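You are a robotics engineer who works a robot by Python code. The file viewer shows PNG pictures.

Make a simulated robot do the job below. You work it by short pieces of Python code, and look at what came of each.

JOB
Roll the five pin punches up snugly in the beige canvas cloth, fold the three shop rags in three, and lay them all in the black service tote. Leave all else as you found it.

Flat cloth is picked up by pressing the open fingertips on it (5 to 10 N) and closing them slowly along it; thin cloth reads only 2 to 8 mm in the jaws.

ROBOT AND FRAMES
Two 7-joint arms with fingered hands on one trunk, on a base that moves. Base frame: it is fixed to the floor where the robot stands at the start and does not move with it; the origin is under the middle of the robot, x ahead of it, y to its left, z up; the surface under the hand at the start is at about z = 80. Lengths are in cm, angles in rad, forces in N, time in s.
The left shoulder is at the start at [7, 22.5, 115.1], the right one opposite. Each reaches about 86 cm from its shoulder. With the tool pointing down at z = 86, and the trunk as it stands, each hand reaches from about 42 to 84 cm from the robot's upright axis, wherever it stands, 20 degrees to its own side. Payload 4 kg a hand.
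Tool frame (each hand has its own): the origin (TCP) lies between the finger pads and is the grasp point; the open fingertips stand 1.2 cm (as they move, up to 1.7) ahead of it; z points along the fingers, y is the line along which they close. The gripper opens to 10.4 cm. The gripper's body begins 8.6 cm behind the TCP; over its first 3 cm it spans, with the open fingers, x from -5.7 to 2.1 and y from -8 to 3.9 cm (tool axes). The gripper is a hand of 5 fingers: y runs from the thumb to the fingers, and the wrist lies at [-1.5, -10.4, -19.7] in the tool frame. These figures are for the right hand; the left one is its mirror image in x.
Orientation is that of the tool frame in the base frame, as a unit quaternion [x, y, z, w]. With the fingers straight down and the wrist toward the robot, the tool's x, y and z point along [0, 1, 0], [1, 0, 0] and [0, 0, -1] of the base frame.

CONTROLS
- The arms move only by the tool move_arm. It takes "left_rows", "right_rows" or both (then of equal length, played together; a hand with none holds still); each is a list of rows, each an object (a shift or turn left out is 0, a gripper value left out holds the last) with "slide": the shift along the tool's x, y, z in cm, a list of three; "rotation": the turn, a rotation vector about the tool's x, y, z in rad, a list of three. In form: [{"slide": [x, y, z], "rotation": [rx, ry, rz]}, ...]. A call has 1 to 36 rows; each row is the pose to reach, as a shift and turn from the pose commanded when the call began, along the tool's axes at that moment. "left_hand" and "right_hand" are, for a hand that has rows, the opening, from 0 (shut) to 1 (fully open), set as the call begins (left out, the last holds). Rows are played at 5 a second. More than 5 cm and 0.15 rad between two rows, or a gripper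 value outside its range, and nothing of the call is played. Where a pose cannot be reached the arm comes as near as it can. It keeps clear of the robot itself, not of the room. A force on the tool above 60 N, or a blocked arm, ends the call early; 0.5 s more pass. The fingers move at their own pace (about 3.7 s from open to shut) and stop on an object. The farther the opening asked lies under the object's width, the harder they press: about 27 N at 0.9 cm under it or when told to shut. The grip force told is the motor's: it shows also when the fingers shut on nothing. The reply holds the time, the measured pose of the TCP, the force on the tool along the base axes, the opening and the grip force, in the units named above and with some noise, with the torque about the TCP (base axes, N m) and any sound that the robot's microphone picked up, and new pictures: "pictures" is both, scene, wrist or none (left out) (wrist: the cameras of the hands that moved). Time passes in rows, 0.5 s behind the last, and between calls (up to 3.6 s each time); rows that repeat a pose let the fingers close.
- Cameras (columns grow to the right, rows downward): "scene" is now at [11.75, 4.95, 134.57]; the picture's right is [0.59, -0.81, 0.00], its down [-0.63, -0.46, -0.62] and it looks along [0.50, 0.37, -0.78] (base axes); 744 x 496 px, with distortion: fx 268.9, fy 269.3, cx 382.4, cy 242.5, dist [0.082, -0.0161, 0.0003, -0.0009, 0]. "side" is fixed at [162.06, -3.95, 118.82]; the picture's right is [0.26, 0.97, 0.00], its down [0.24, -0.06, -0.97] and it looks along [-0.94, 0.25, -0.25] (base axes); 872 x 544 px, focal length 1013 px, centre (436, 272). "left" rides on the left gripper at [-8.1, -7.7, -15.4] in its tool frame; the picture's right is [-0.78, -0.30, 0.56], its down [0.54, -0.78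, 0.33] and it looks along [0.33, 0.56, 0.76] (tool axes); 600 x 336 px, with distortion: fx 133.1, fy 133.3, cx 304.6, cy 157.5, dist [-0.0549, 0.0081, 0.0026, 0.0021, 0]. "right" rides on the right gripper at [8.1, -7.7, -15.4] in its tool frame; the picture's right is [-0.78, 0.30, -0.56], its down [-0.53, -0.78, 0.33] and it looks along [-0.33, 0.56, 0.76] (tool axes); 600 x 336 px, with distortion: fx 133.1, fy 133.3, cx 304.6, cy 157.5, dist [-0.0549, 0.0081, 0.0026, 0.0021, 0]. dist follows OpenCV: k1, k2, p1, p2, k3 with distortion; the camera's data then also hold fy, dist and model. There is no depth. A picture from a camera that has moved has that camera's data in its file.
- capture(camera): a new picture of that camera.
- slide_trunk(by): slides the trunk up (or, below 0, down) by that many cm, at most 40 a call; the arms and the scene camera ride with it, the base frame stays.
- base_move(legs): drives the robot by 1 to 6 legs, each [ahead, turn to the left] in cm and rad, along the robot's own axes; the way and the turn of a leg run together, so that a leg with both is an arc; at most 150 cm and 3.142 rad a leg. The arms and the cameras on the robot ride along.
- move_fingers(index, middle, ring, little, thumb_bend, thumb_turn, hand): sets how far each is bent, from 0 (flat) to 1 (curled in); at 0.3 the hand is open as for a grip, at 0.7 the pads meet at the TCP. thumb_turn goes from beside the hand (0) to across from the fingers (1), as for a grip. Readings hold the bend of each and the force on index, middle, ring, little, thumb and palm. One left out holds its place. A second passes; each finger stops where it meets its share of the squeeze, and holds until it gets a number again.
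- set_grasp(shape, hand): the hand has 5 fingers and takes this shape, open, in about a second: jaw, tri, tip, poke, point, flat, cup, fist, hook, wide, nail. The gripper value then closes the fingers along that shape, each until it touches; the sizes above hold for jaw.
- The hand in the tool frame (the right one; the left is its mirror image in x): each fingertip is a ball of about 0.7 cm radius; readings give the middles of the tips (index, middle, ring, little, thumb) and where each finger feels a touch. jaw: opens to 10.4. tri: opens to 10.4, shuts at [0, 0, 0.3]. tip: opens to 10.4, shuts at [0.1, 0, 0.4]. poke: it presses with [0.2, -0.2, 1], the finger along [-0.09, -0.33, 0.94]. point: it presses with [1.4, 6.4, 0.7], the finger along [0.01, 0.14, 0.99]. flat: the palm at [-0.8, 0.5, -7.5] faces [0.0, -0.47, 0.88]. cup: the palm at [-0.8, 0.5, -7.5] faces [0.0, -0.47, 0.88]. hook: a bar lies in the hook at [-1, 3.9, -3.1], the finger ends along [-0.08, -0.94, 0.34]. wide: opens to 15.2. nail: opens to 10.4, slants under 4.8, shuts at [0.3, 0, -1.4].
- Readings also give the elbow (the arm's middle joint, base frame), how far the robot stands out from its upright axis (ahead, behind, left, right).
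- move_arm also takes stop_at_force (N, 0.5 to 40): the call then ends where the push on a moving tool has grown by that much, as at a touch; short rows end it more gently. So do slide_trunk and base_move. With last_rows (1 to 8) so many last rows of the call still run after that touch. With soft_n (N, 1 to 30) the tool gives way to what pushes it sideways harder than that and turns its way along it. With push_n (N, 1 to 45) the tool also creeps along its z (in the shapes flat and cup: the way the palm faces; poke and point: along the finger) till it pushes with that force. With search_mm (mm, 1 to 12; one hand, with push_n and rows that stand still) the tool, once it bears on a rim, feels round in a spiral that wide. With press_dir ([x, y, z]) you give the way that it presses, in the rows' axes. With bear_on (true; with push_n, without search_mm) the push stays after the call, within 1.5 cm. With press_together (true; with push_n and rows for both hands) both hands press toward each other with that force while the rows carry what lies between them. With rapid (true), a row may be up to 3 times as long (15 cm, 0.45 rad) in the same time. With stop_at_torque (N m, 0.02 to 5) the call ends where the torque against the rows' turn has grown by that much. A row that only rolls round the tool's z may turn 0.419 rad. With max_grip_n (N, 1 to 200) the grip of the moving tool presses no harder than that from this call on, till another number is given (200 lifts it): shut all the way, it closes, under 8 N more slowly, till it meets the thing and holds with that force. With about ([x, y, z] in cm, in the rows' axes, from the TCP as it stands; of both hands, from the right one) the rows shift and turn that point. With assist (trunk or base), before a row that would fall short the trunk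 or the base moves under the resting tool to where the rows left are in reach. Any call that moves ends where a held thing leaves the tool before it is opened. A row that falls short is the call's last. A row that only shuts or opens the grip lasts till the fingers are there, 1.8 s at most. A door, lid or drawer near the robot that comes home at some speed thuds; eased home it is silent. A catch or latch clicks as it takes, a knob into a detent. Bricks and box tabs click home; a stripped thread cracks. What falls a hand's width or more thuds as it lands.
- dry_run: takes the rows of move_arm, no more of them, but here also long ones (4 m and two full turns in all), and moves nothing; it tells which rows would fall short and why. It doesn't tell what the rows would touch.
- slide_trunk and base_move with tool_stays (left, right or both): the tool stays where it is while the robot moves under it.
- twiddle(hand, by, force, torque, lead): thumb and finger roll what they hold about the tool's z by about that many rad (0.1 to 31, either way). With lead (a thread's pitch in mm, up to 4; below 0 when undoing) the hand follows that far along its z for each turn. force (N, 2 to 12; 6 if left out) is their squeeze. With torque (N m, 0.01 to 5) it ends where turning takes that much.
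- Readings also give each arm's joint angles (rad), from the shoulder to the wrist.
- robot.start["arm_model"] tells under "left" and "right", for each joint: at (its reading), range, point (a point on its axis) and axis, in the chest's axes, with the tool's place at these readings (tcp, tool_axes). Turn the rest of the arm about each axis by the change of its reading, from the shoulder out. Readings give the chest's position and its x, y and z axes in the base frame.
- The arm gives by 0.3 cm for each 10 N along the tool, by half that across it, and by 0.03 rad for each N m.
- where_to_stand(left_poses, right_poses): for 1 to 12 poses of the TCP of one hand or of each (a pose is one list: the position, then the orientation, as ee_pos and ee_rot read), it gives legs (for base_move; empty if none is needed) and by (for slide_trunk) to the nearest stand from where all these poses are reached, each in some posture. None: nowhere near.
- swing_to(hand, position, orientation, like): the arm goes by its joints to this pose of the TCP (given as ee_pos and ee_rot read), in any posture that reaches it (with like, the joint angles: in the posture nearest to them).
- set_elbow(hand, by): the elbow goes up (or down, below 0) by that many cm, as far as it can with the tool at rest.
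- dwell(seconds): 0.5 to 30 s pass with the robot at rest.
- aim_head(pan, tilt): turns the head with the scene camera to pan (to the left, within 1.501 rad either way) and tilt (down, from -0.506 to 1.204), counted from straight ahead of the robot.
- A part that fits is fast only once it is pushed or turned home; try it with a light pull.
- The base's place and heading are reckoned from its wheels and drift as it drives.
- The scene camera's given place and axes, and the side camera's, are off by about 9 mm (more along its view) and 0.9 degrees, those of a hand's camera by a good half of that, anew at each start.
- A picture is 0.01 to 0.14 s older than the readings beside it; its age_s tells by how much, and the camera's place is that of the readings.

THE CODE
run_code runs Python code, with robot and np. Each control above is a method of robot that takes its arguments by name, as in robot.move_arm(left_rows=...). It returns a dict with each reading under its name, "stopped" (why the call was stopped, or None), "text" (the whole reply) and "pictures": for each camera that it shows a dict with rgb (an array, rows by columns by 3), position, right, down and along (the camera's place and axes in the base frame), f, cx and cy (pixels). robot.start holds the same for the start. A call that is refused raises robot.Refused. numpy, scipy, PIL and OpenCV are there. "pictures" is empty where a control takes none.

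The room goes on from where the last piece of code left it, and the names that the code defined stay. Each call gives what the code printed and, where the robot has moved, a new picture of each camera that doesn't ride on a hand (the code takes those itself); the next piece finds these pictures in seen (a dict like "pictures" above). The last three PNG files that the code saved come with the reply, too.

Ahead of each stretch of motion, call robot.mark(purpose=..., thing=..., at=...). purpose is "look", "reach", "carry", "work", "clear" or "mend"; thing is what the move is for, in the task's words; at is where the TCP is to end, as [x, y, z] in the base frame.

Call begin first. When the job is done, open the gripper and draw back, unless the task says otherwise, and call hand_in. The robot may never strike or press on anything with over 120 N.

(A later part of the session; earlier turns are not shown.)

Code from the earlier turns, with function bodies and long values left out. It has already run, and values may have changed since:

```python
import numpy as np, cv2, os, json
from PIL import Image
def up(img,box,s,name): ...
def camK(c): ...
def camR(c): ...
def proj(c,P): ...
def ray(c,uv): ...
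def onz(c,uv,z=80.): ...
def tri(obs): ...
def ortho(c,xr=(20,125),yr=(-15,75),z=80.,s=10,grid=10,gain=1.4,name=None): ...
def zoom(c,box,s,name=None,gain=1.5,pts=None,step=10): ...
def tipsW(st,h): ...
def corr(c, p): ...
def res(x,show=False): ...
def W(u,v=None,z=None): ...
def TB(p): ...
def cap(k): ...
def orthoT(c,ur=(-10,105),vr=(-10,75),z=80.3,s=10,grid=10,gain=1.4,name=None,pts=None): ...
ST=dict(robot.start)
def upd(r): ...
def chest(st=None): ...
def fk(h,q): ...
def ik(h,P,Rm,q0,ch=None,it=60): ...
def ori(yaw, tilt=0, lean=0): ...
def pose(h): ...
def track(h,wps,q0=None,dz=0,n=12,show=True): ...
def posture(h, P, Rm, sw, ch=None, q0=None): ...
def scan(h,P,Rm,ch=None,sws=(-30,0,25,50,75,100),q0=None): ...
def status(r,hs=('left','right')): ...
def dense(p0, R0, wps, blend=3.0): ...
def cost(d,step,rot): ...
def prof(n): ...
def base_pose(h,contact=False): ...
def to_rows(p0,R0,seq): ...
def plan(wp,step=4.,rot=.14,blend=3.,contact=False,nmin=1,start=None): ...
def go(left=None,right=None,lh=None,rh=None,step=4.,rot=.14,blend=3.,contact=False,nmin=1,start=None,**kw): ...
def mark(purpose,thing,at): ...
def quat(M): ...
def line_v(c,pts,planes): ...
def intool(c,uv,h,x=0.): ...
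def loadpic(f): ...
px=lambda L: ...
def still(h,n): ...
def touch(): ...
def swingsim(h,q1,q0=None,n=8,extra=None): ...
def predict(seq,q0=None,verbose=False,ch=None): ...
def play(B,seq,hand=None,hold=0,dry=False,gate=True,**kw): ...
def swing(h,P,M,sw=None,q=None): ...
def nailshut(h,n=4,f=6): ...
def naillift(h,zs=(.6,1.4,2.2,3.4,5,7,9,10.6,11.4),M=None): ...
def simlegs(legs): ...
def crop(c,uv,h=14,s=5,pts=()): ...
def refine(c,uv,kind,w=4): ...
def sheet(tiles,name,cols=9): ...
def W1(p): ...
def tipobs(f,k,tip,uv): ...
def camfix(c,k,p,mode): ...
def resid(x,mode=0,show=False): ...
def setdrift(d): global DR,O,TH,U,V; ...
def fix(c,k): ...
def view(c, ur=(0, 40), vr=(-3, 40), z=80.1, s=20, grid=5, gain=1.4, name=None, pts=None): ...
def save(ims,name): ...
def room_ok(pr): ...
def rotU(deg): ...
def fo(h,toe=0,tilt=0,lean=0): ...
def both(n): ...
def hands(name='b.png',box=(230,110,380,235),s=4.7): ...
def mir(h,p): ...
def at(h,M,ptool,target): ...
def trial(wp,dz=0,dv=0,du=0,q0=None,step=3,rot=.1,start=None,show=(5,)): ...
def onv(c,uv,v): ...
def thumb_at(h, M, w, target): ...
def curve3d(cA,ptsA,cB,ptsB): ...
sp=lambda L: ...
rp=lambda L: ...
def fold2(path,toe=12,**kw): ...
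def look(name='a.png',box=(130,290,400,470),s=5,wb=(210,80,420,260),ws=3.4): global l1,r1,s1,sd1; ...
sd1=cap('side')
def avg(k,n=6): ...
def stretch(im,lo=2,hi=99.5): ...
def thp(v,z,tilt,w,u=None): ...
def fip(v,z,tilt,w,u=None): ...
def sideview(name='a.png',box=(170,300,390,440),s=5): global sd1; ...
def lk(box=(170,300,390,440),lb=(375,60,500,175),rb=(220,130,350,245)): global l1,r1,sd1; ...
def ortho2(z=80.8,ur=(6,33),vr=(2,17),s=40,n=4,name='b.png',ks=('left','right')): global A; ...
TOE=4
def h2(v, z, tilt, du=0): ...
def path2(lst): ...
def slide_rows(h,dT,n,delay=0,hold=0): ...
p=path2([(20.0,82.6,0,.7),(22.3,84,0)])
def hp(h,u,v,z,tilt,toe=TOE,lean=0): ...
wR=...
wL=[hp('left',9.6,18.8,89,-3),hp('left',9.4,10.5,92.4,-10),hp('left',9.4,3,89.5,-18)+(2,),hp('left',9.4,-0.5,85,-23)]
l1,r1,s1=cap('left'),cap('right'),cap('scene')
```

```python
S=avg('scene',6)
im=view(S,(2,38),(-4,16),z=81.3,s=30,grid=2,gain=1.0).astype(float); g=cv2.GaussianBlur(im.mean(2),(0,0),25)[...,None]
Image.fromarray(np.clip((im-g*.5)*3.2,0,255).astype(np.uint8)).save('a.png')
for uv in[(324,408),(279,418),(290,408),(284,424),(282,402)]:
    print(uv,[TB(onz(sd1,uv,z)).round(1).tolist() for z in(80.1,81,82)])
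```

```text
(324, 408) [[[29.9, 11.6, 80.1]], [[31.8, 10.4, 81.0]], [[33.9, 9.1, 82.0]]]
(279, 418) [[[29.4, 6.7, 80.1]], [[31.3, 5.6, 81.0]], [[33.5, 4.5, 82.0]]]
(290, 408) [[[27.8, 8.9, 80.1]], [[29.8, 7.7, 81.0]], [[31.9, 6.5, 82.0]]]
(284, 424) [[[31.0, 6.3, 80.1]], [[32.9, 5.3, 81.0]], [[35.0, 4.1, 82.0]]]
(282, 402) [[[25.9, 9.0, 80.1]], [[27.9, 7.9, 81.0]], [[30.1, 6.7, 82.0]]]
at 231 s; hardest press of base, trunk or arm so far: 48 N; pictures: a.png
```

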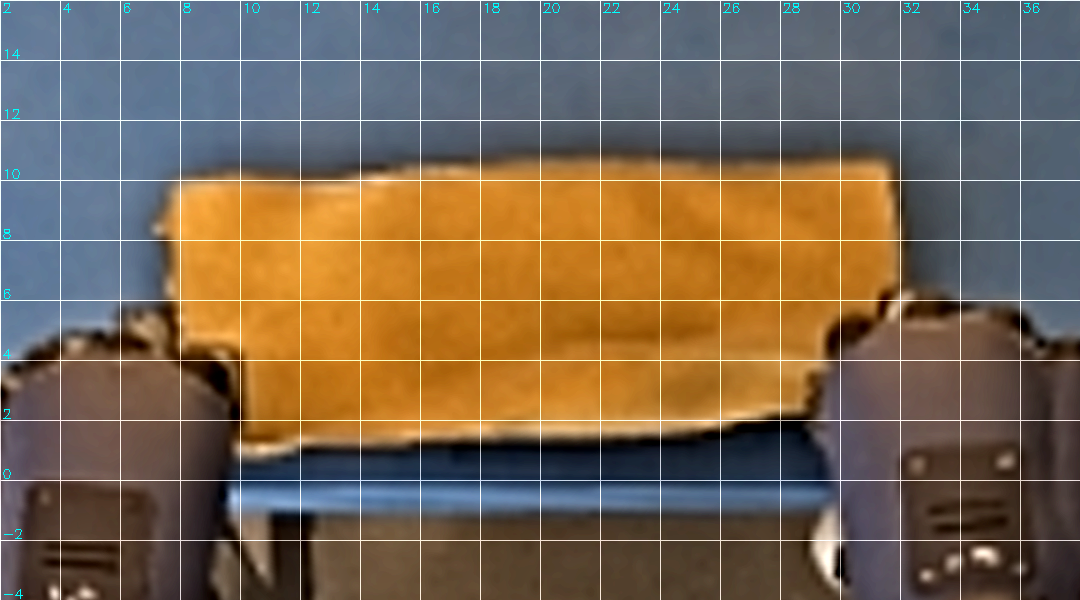

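```python
go(left=[hp('left',9.4,-1.5,81.4,-28)],right=[hp('right',30.3,-0.5,81.6,-28)],step=1.2)
mark('clear','canvas cloth',W([30.8,-1,87]))
go(left=[hp('left',9.3,-2.0,81.6,-28)+(.3,),hp('left',8.8,-3.6,83,-26)+(1,),hp('left',7.5,-2.5,87.5,-15)],right=[hp('right',30.4,-1.0,81.8,-28)+(.3,),hp('right',30.8,-2.6,83.2,-26)+(1,),hp('right',31,-1,87.5,-15)],lh=.3,rh=.3,step=1.2)
sideview(box=(100,290,400,480),s=3.8); l1,r1,s1=cap('left'),cap('right'),cap('scene')
save([zoom(l1,(270,0,600,260),2.3,gain=1.4,step=20),zoom(r1,(0,0,340,260),2.3,gain=1.4,step=20)],'b.png')
```

```text
left T [ 9.33 -1.48 81.35] w 0.35 gf 19.7 F [1.5, -0.5, 0.4] ff [0.0, 0.1, 0.0, 0.1, 0.0, 0.0] el [-12. -41. 106.] q [-0.57  0.3  -0.6   1.86 -1.39 -0.63  1.52]
right T [30.25 -0.55 81.61] w 0.0 gf 20.5 F [-1.9, 0.2, 1.3] ff [0.0, 0.0, 0.0, 0.0, 0.0, 0.0] el [ 56. -36. 105.] q [-0.33  0.48 -0.9   1.84 -1.24 -0.85  1.56]
  | left joints allow a turn about the tool's z of: [5.411, -0.873] / right joints allow a turn about the tool's z of: [1.396, -5.411] / hardest press of base, trunk or arm so far: 48 N / stops so far: 1
left T [ 7.46 -2.6  87.51] w 3.1 gf 0.1 F [0.8, -0.6, 1.1] ff [0.1, 0.0, 0.0, 0.0, 0.0, 0.0] el [-16. -40. 108.] q [-0.58  0.44 -0.6   2.22 -0.73 -0.87  0.96]
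right T [31.09 -0.98 87.49] w 3.07 gf 0.0 F [-1.0, -1.6, -0.1] ff [0.1, 0.0, 0.0, 0.0, 0.0, 0.0] el [ 59. -34. 106.] q [-0.28  0.56 -0.87  2.18 -0.67 -1.05  1.1 ]
  | left joints allow a turn about the tool's z of: [5.411, -0.873] / right joints allow a turn about the tool's z of: [1.222, -5.411] / hardest press of base, trunk or arm so far: 48 N / stops so far: 1
at 235 s; hardest press of base, trunk or arm so far: 48 N; pictures: scene, side, a.png, b.png
```

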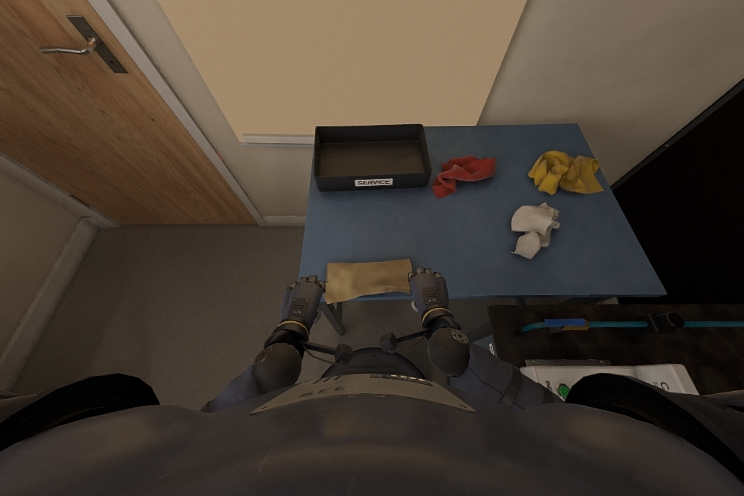

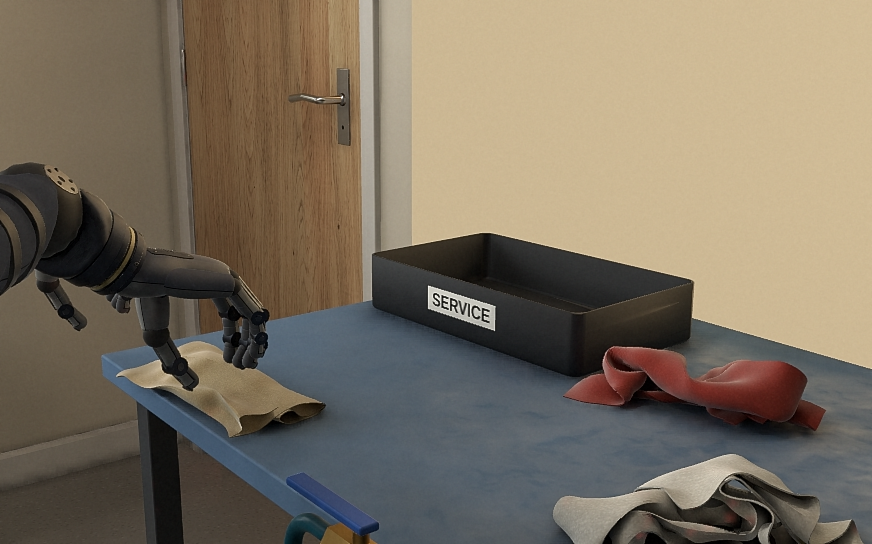

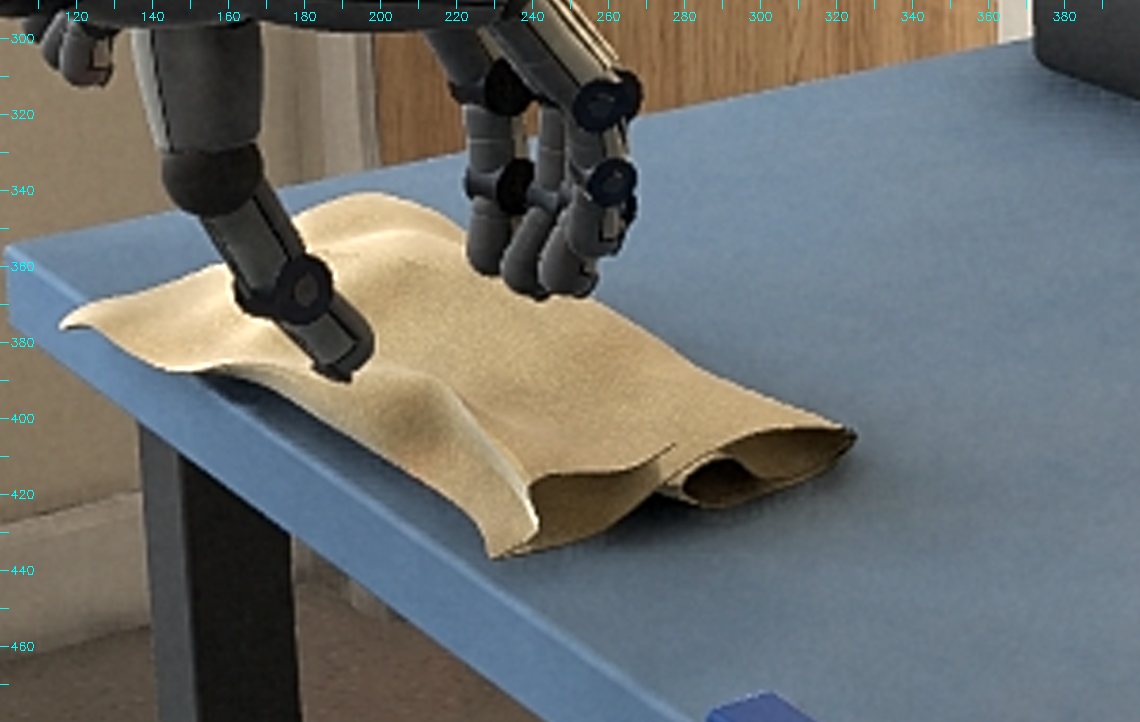

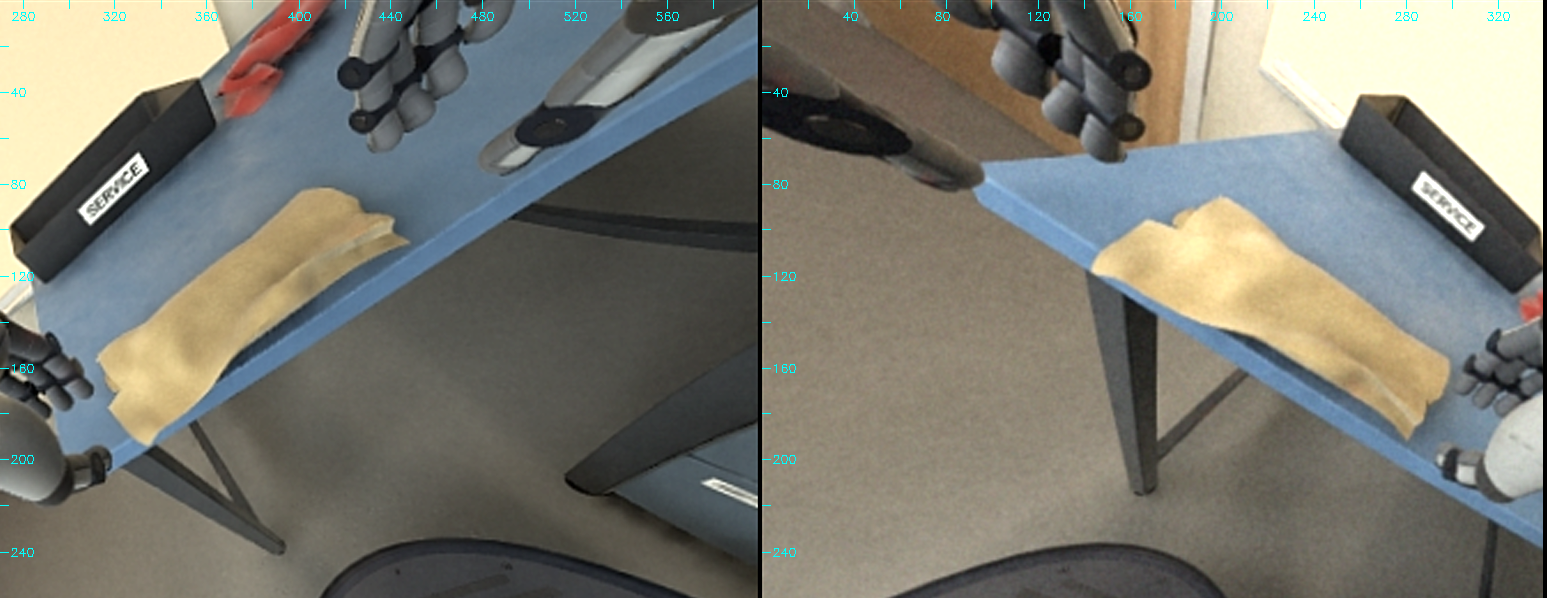

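```python
S=avg('scene',8); SD=avg('side',6); A={k:avg(k,5) for k in('left','right')}
def enh(im,k=3.2,sg=25,f=.6):
    im=im.astype(float); g=cv2.GaussianBlur(im.mean(2),(0,0),sg)[...,None]; return np.clip((im-g*f)*k,0,255).astype(np.uint8)
Image.fromarray(np.vstack([enh(view(c,(4,36),(-4,13),z=81.5,s=30,grid=2,gain=1.0),k) for c,k in((S,3.8),(A['left'],2.8),(A['right'],2.6))])).save('a.png')
Image.fromarray(enh(zoom(SD,(110,330,335,445),6,gain=1.),2.6)).save('b.png')
```

```text
at 235 s; hardest press of base, trunk or arm so far: 48 N; pictures: a.png, b.png
```

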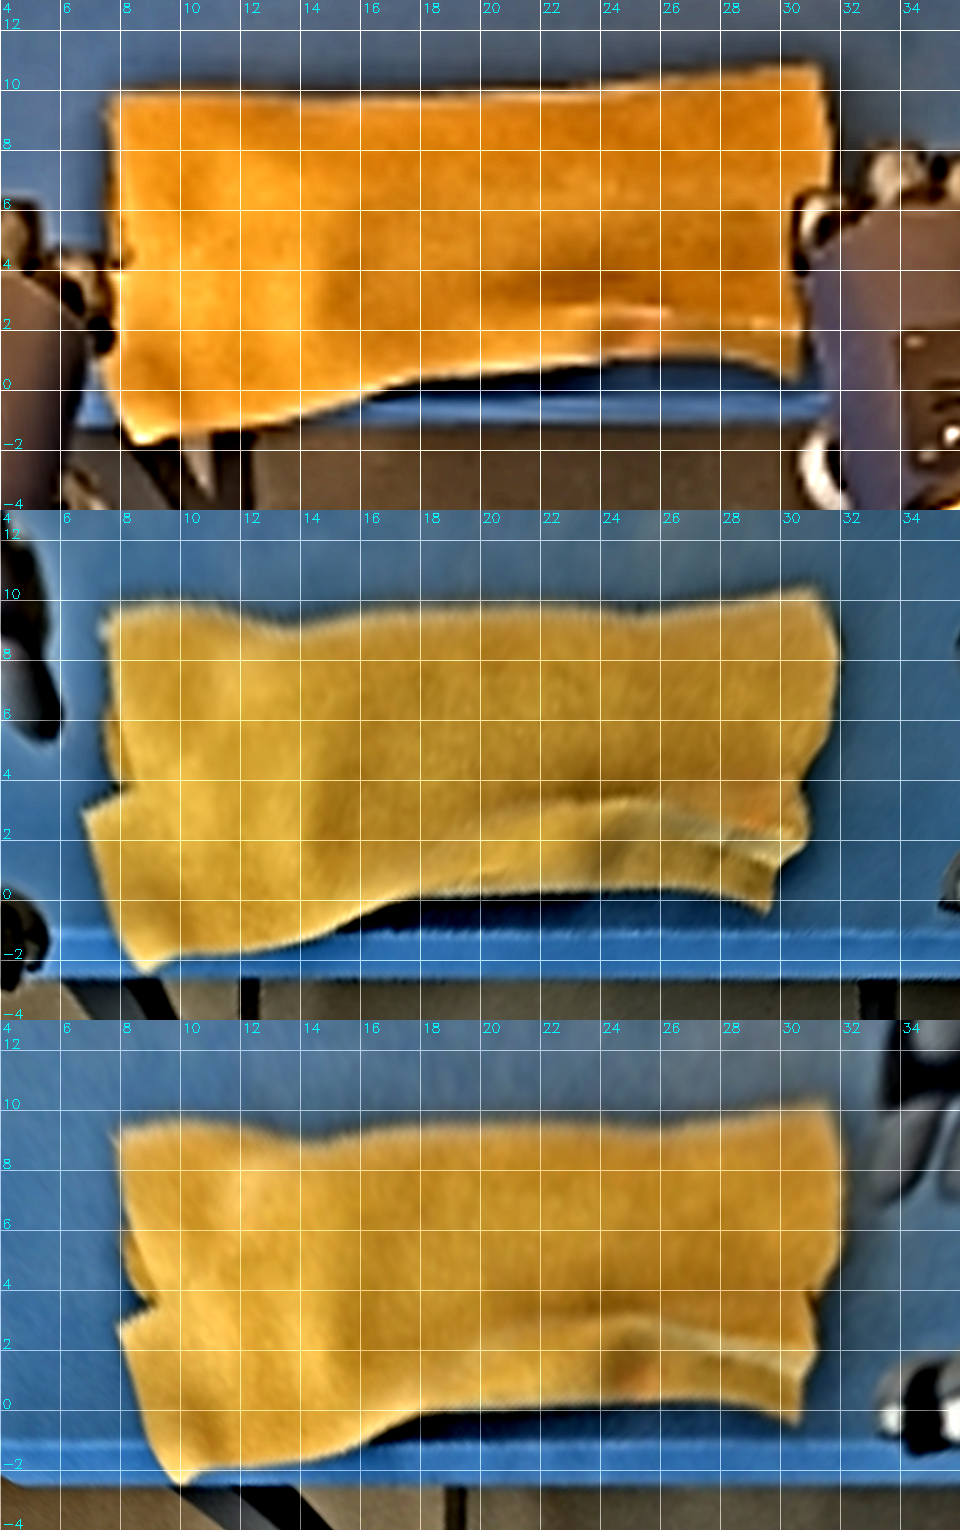

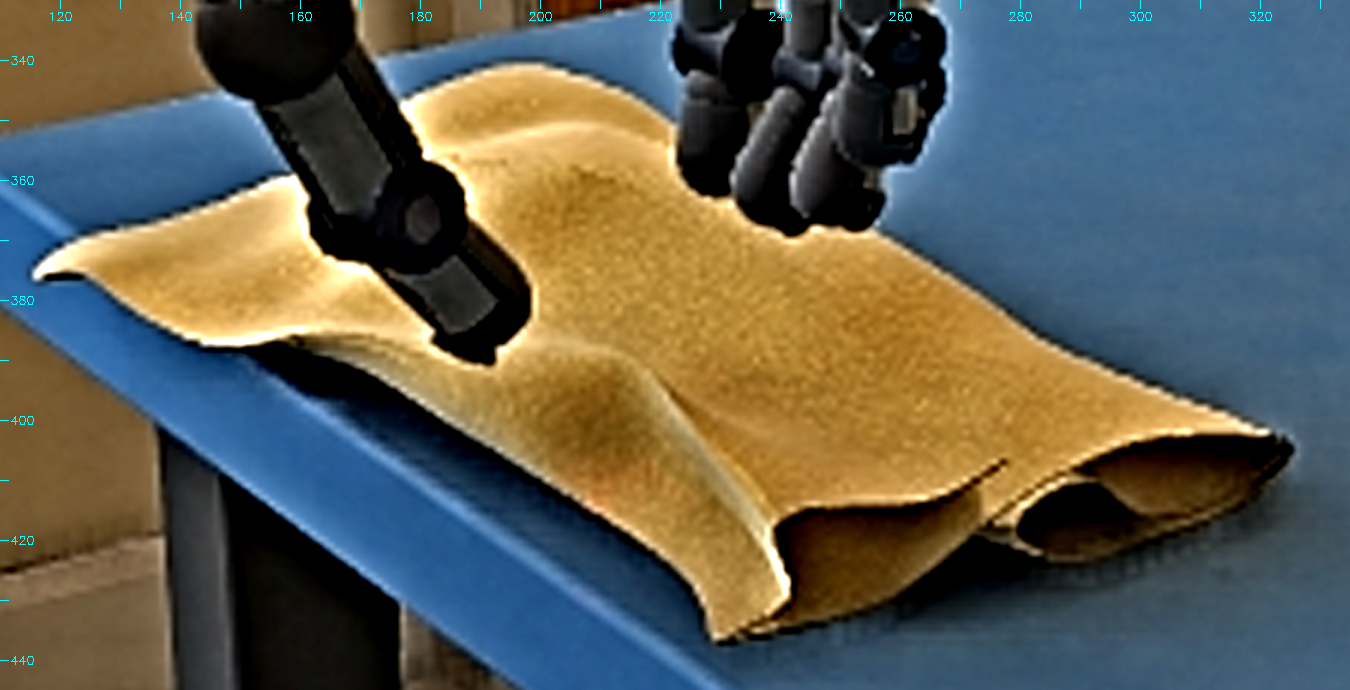

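```python
def fp(h,u,v,z,tilt,w,toe=6,lean=0): return at(h,fo(h,toe,tilt,lean),[0,w/2+.75,.4],[u,v,z])
wR=[fp('right',29.9,8.2,85.3,10,5)+(1.5,),fp('right',29.9,7.3,81.75,15,5)+(.6,),fp('right',29.8,4.6,81.15,15,5)+(1,),fp('right',29.6,2.2,81.5,12,5)]
wL=[fp('left',9.6,6.9,85.6,10,5)+(1.5,),fp('left',9.6,5.9,81.6,15,5)+(.6,),fp('left',9.7,3.4,81.05,15,5)+(1,),fp('left',9.8,0.8,81.3,12,5)]
pr=go(left=wL,right=wR,dry=True,step=1.6)
nx={'right':[fp('right',29.4,-1.5,82,5,5),fp('right',29.4,-4.5,79.5,0,5)],'left':[fp('left',9.9,-3,81.6,5,5),fp('left',9.9,-5.5,79,0,5)]}
B,seq,n=plan(nx,2,.1,start={'left':wL[-1],'right':wR[-1]}); p2=predict(seq,q0={h:pr[h]['q'] for h in pr},verbose=True); print(room_ok(p2))
```

```text
pred left n 11 err 0.0 margin 0.29 q [-0.25  0.38 -0.61  2.07 -0.1  -1.28  0.67] elbow end [-14. -31. 104.] min [-16. -38. 103.] max [-13. -26. 107.]
 pred right n 11 err 0.0 margin 0.34 q [-0.03  0.47 -0.83  2.02 -0.01 -1.31  0.82] elbow end [ 56. -27. 104.] min [ 55. -33. 104.] max [ 58. -22. 106.]
 dry: None | every row is in reach
 pred right n 6 err 0.0 margin 0.42 q [-0.31  0.53 -0.92  2.04 -0.51 -1.06  1.06] elbow end [ 58. -35. 106.] min [ 57. -35. 104.] max [ 58. -28. 106.]
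 pred left n 6 err 0.0 margin 0.39 q [-0.55  0.4  -0.66  2.05 -0.56 -0.92  0.91] elbow end [-15. -40. 107.] min [-15. -40. 104.] max [-14. -33. 107.]
None
at 235 s; hardest press of base, trunk or arm so far: 48 N; pictures: scene, side
```

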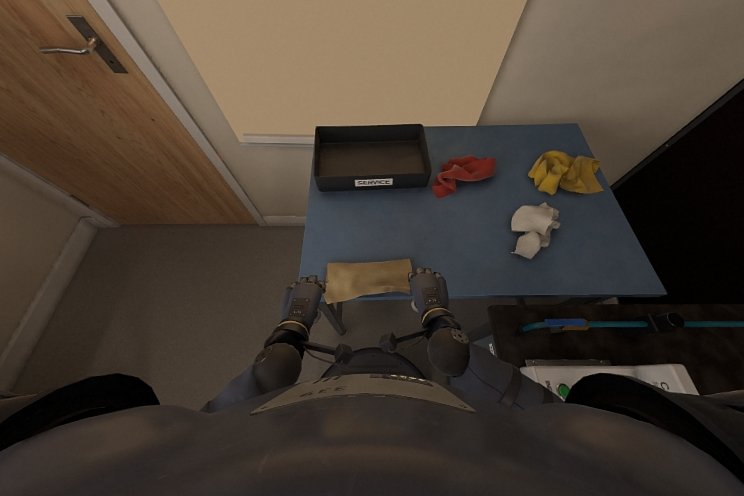

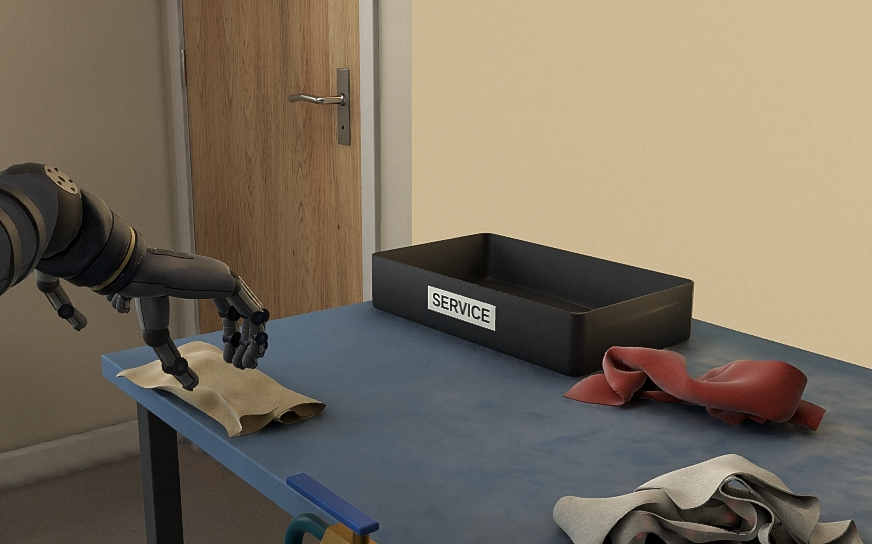

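```python
mark('work','canvas cloth: turn the tail over',nx['right'][-1][0])
go(left=wL[:3],right=wR[:3],lh=.48,rh=.48,step=1.6)
def lk2(box=(100,290,400,480),lb=(270,60,480,240),s=3.6):
    global l1,r1,s1
    sideview(box=box,s=3.8); l1,r1=hands(box=lb,s=s); s1=cap('scene')
lk2()
```

```text
left T [ 9.36  0.42 82.31] w 4.96 gf 0.1 F [-1.3, -0.2, -0.4] ff [0.1, 0.0, 0.1, 0.1, 0.0, 0.1] el [-13. -28. 103.] q [-0.16  0.35 -0.59  2.    0.   -1.34  0.62]
right T [30.13  1.58 82.4 ] w 4.9 gf 0.1 F [-2.0, -0.9, 2.0] ff [0.0, 0.1, 0.1, 0.0, 0.1, 0.0] el [ 55. -24. 104.] q [ 0.05  0.44 -0.8   1.94  0.1  -1.35  0.77]
  | left joints allow a turn about the tool's z of: [4.014, -1.047] / right joints allow a turn about the tool's z of: [1.396, -4.014] / hardest press of base, trunk or arm so far: 48 N / stops so far: 1
at 237 s; hardest press of base, trunk or arm so far: 48 N; pictures: scene, side, a.png, b.png
```

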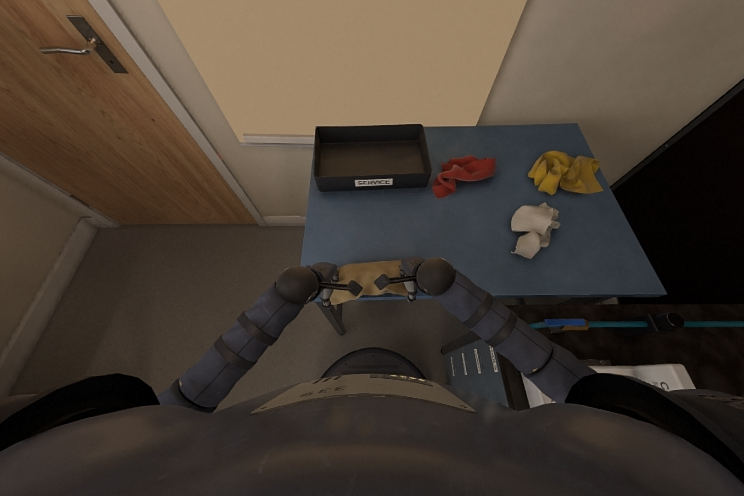

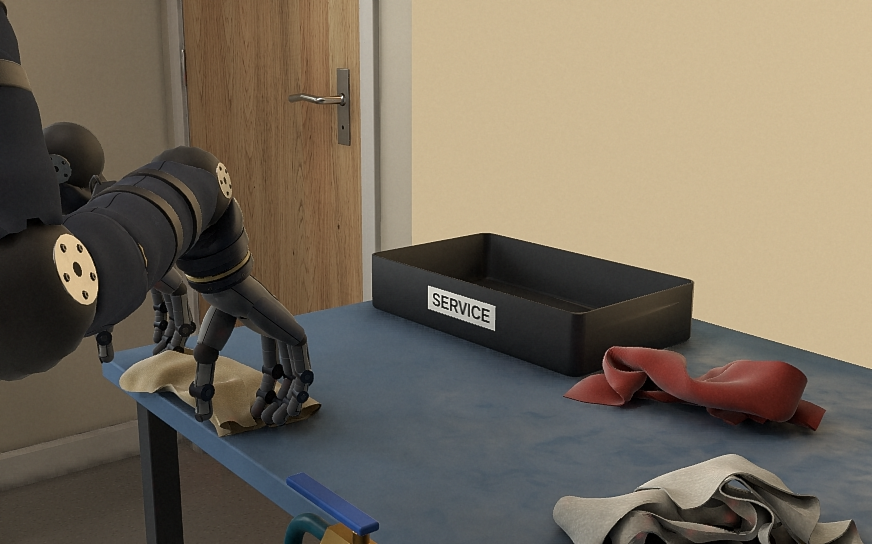

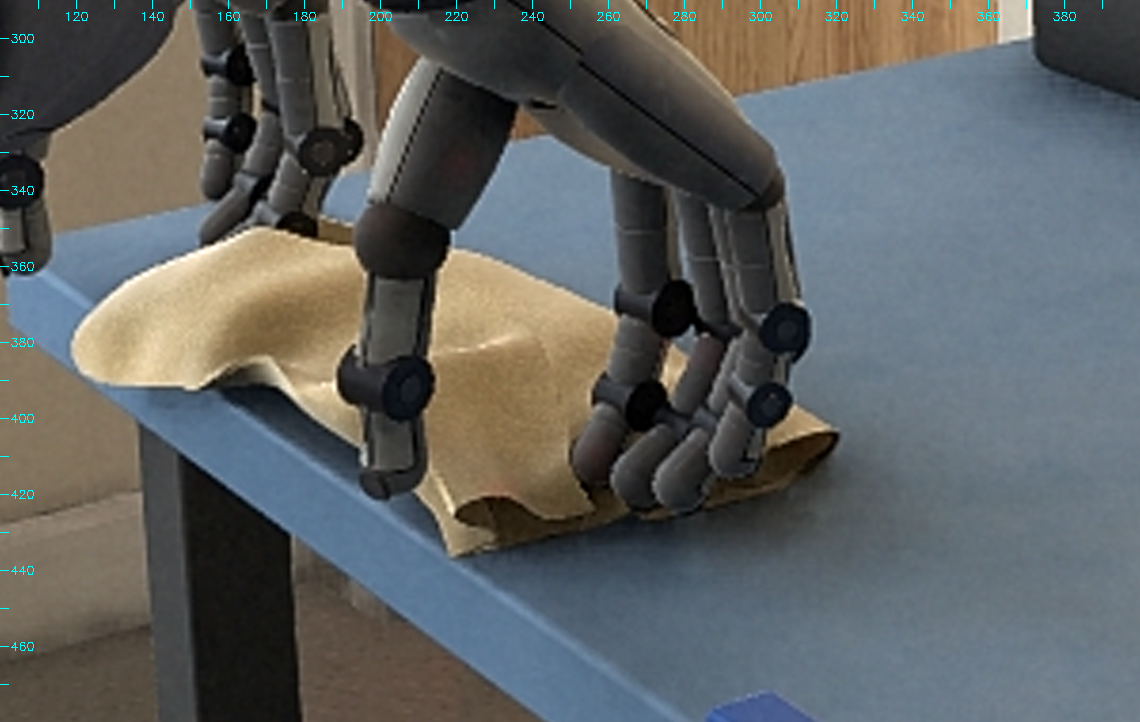

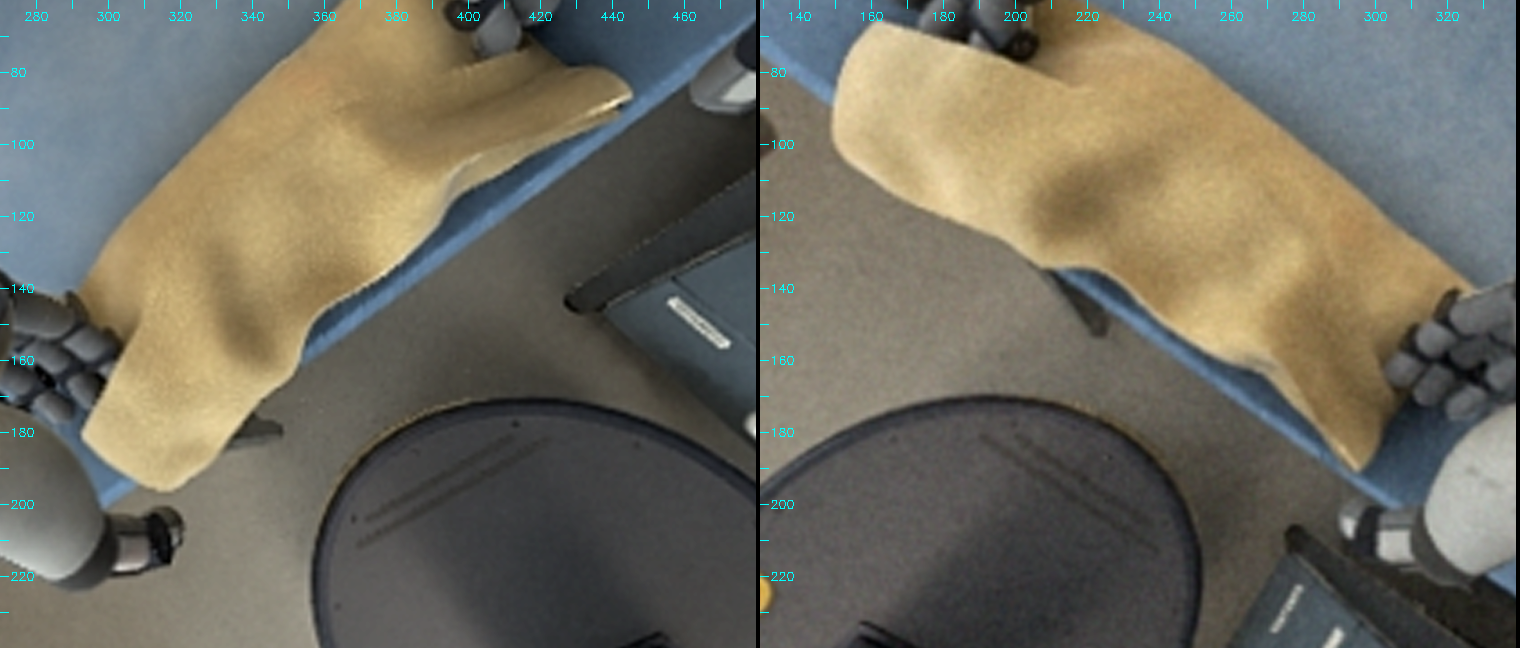

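```python
go(right=[fp('right',29.4,2,81.1,18,5)+(1,),fp('right',29.2,-1.5,81.2,18,5)+(1,),fp('right',29.2,-4,80.4,14,5)],left=[fp('left',9.9,0.5,81.2,18,5)+(1,),fp('left',10.1,-3,81.3,18,5)+(1,),fp('left',10.1,-5.5,80.4,14,5)],step=1.3)
lk2(box=(50,290,350,480))
```

```text
left T [ 9.84 -8.52 81.6 ] w 4.93 gf 0.0 F [-1.2, -0.6, -0.5] ff [0.1, 0.0, 0.0, 0.0, 0.0, 0.0] el [-15. -36. 105.] q [-0.4   0.4  -0.65  2.13 -0.2  -1.25  0.72]
right T [29.49 -7.04 81.58] w 4.9 gf 0.1 F [0.1, 0.2, 0.9] ff [0.1, 0.0, 0.0, 0.1, 0.0, 0.0] el [ 57. -31. 105.] q [-0.17  0.5  -0.87  2.09 -0.11 -1.3   0.88]
  | left joints allow a turn about the tool's z of: [4.887, -1.047] / right joints allow a turn about the tool's z of: [1.396, -4.538] / hardest press of base, trunk or arm so far: 48 N / stops so far: 1
at 239 s; hardest press of base, trunk or arm so far: 48 N; pictures: scene, side, a.png, b.png
```

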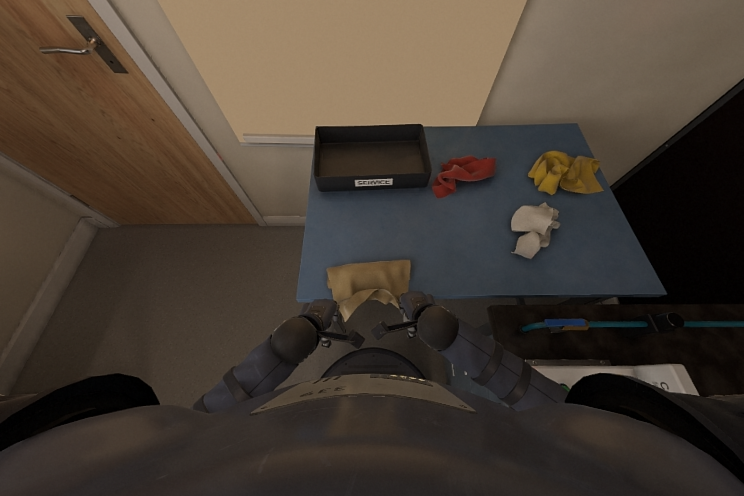

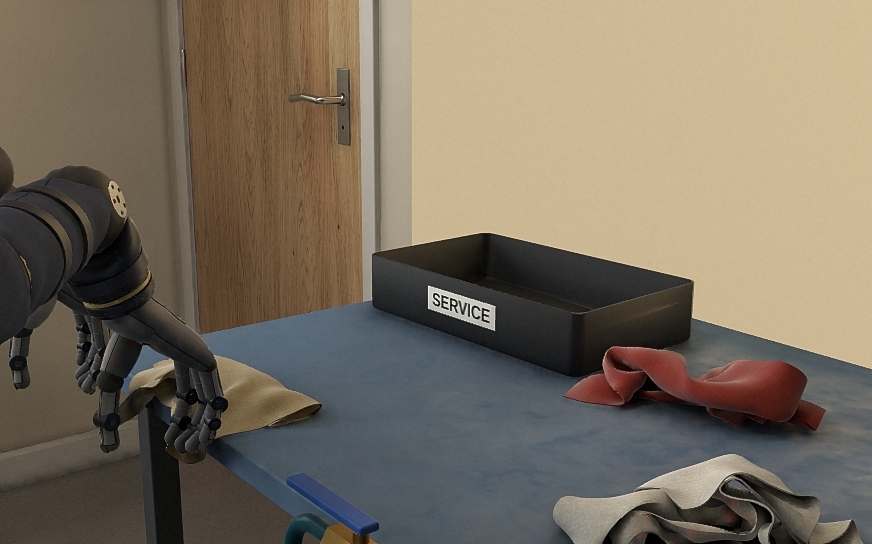

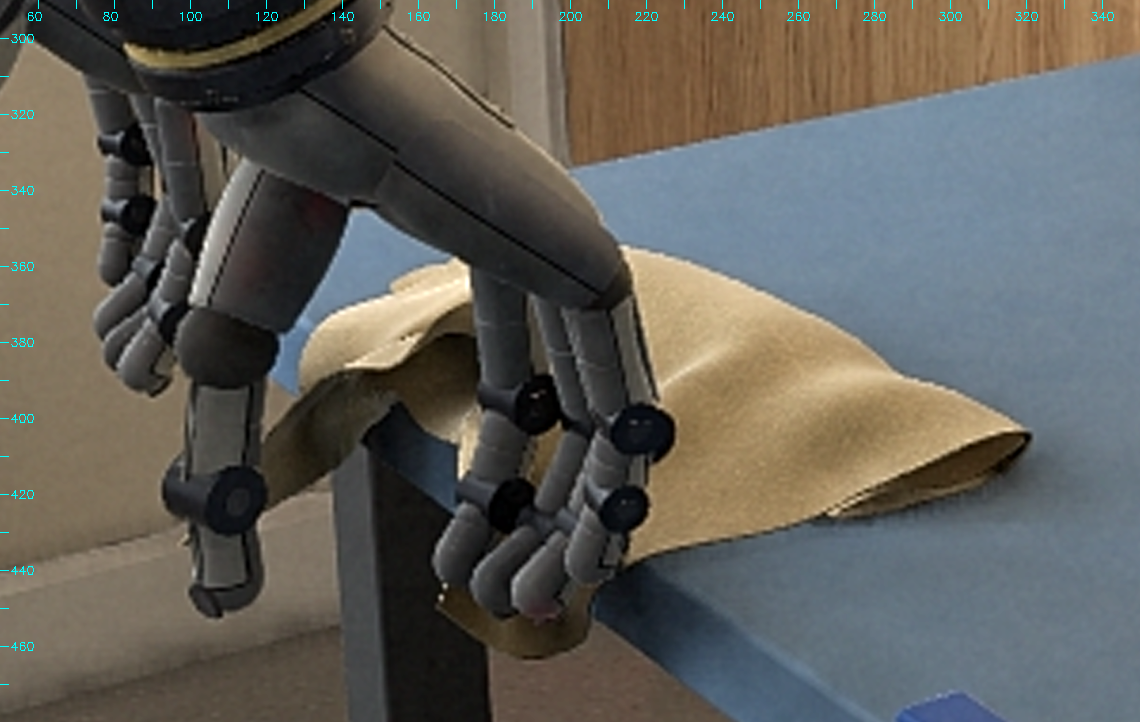

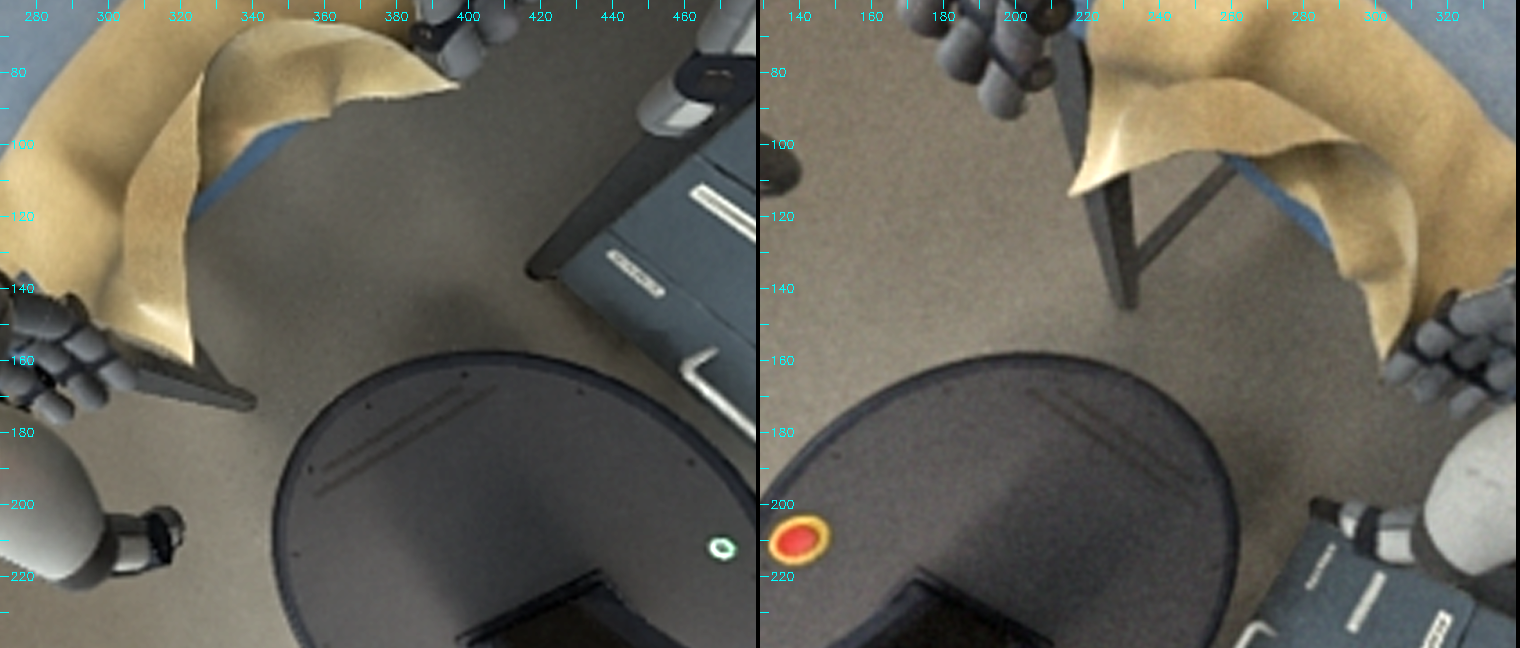

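```python
S=avg('scene',6); 
Image.fromarray(enh(view(S,(2,38),(-10,14),z=81,s=28,grid=2,gain=1.0),3.2)).save('a.png')
for a,b in[((326,80),(281,98)),((323,161),(215,113)),((397,84),(302,159))]:
    print(TB(tri([(l1,a),(r1,b)])[0] if isinstance(tri([(l1,a),(r1,b)]),tuple) else tri([(l1,a),(r1,b)])).round(1))
```

```text
[20.2 -2.  86.4]
[12.2 -4.7 73.5]
[28.3 -3.7 79. ]
at 239 s; hardest press of base, trunk or arm so far: 48 N; pictures: a.png
```

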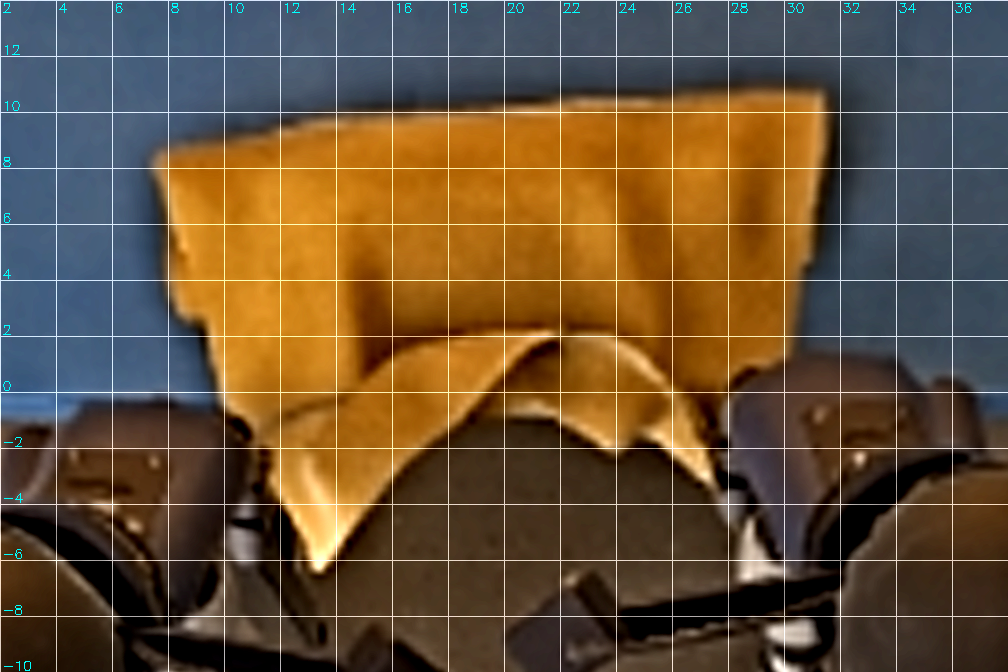

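```python
YAW=92; UR=19.0
def fr(u,v,z,tilt,w): return at('right',ori(YAW,tilt),[0,w/2+.75,.4],[u,v,z])
def tcp(v,z,tilt,u=None): return (W([u or UR,v,z]),ori(YAW,tilt))
wR=[fr(29.5,-2.5,86.5,12,5)+(2,),fr(22,3.3,87.3,8,5)+(1.5,),fr(20,3.0,82.3,8,5)+(1,),fr(20,0.2,81.3,8,5)+(.6,),fr(20,-1.4,80.6,8,5)+(.6,),fr(20,-1.7,79.0,8,5)]
wL=[hp('left',6,-8,85,14,8)+(2,),hp('left',-2.5,-1,87.5,12,12)+(3,),hp('left',-3.5,9,87,12,15)]
pr=go(left=wL,right=wR,dry=True,step=2.2)
# camera spacing along the way
B,seq,n=plan({'left':wL,'right':wR},2.2,.14)
def camgap(seq): return np.array([np.linalg.norm((a[0]+a[1]@[-8.1,-7.7,-15.4])-(b[0]+b[1]@[8.1,-7.7,-15.4])) for a,b in zip(seq['left'],seq['right'])])
print(camgap(seq).round(1))
```

```text
pred left n 14 err 0.0 margin 0.24 q [ 0.01  0.73 -0.42  1.95  0.56 -1.17  0.36] elbow end [-24. -23. 109.] min [-25. -36. 105.] max [-15. -23. 110.]
 pred right n 14 err 0.0 margin 0.29 q [-0.09  0.22 -1.02  1.85 -0.39 -1.33  1.02] elbow end [ 48. -29. 102.] min [ 47. -31. 101.] max [ 57. -25. 104.]
 dry: None | every row is in reach
[ 6.3  7.8  9.2  9.6  9.6  9.5  9.5  9.4  9.8 10.5 12.4 15.2 17.4 18.5]
at 239 s; hardest press of base, trunk or arm so far: 48 N; pictures: scene, side
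```

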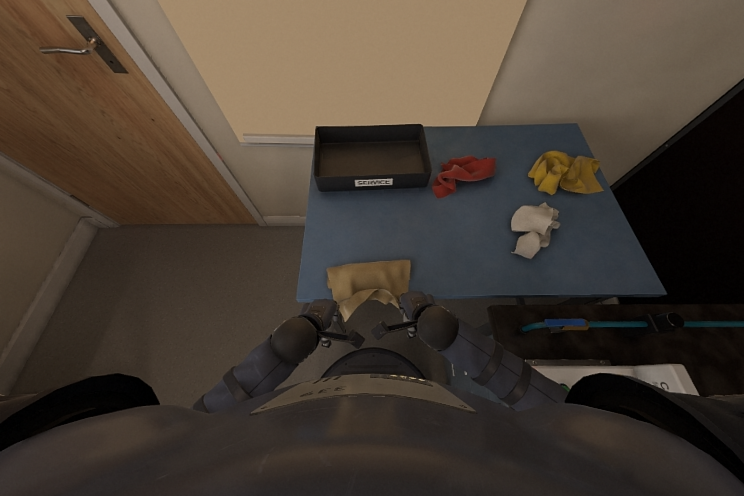

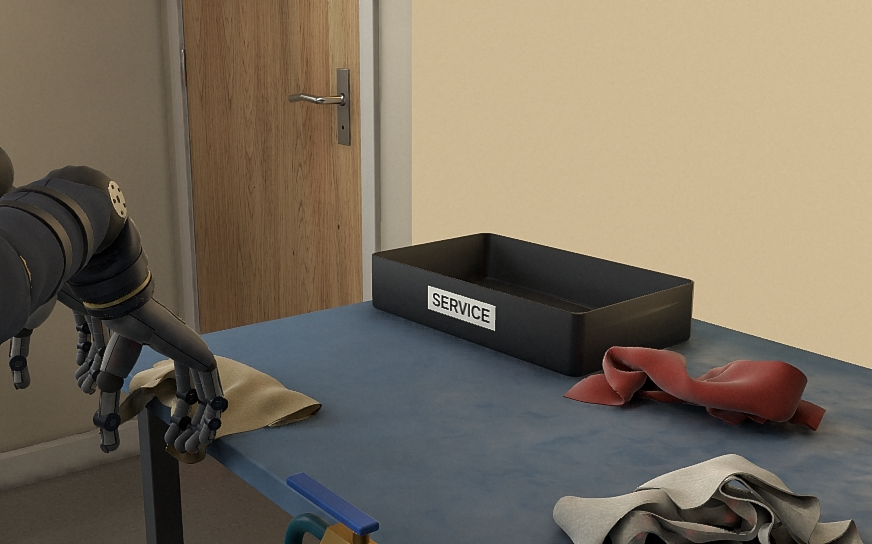

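```python
wR=[fr(29.5,-2.5,86.5,12,5)+(2,),fr(22,3.3,87.3,8,5)+(1.5,),fr(20,3.0,82.3,6,5)+(1,),fr(20,0.2,81.3,4,5)+(.6,),fr(20,-1.5,80.6,2,5)+(.6,),fr(20,-1.9,79.1,0,5)]
mark('work','canvas cloth: smooth the tail down',wR[-1][0])
go(left=wL,right=wR,step=2.0)
lk2(box=(50,290,350,480))
```

```text
left T [-3.44  9.   86.98] w 4.93 gf 0.0 F [-0.7, -1.1, -0.9] ff [0.1, 0.1, 0.0, 0.0, 0.0, 0.0] el [-24. -23. 109.] q [ 0.01  0.73 -0.42  1.95  0.55 -1.17  0.36]
right T [20.06 -5.22 79.65] w 4.87 gf 0.1 F [0.3, -2.7, 6.3] ff [0.0, 0.1, 0.0, 0.1, 0.0, 0.1] el [ 49. -30. 102.] q [-0.13  0.26 -1.09  1.84 -0.58 -1.24  1.14]
  | left joints allow a turn about the tool's z of: [3.491, -1.745] / right joints allow a turn about the tool's z of: [0.873, -4.538] / hardest press of base, trunk or arm so far: 48 N / stops so far: 1
at 244 s; hardest press of base, trunk or arm so far: 48 N; pictures: scene, side, a.png, b.png
```

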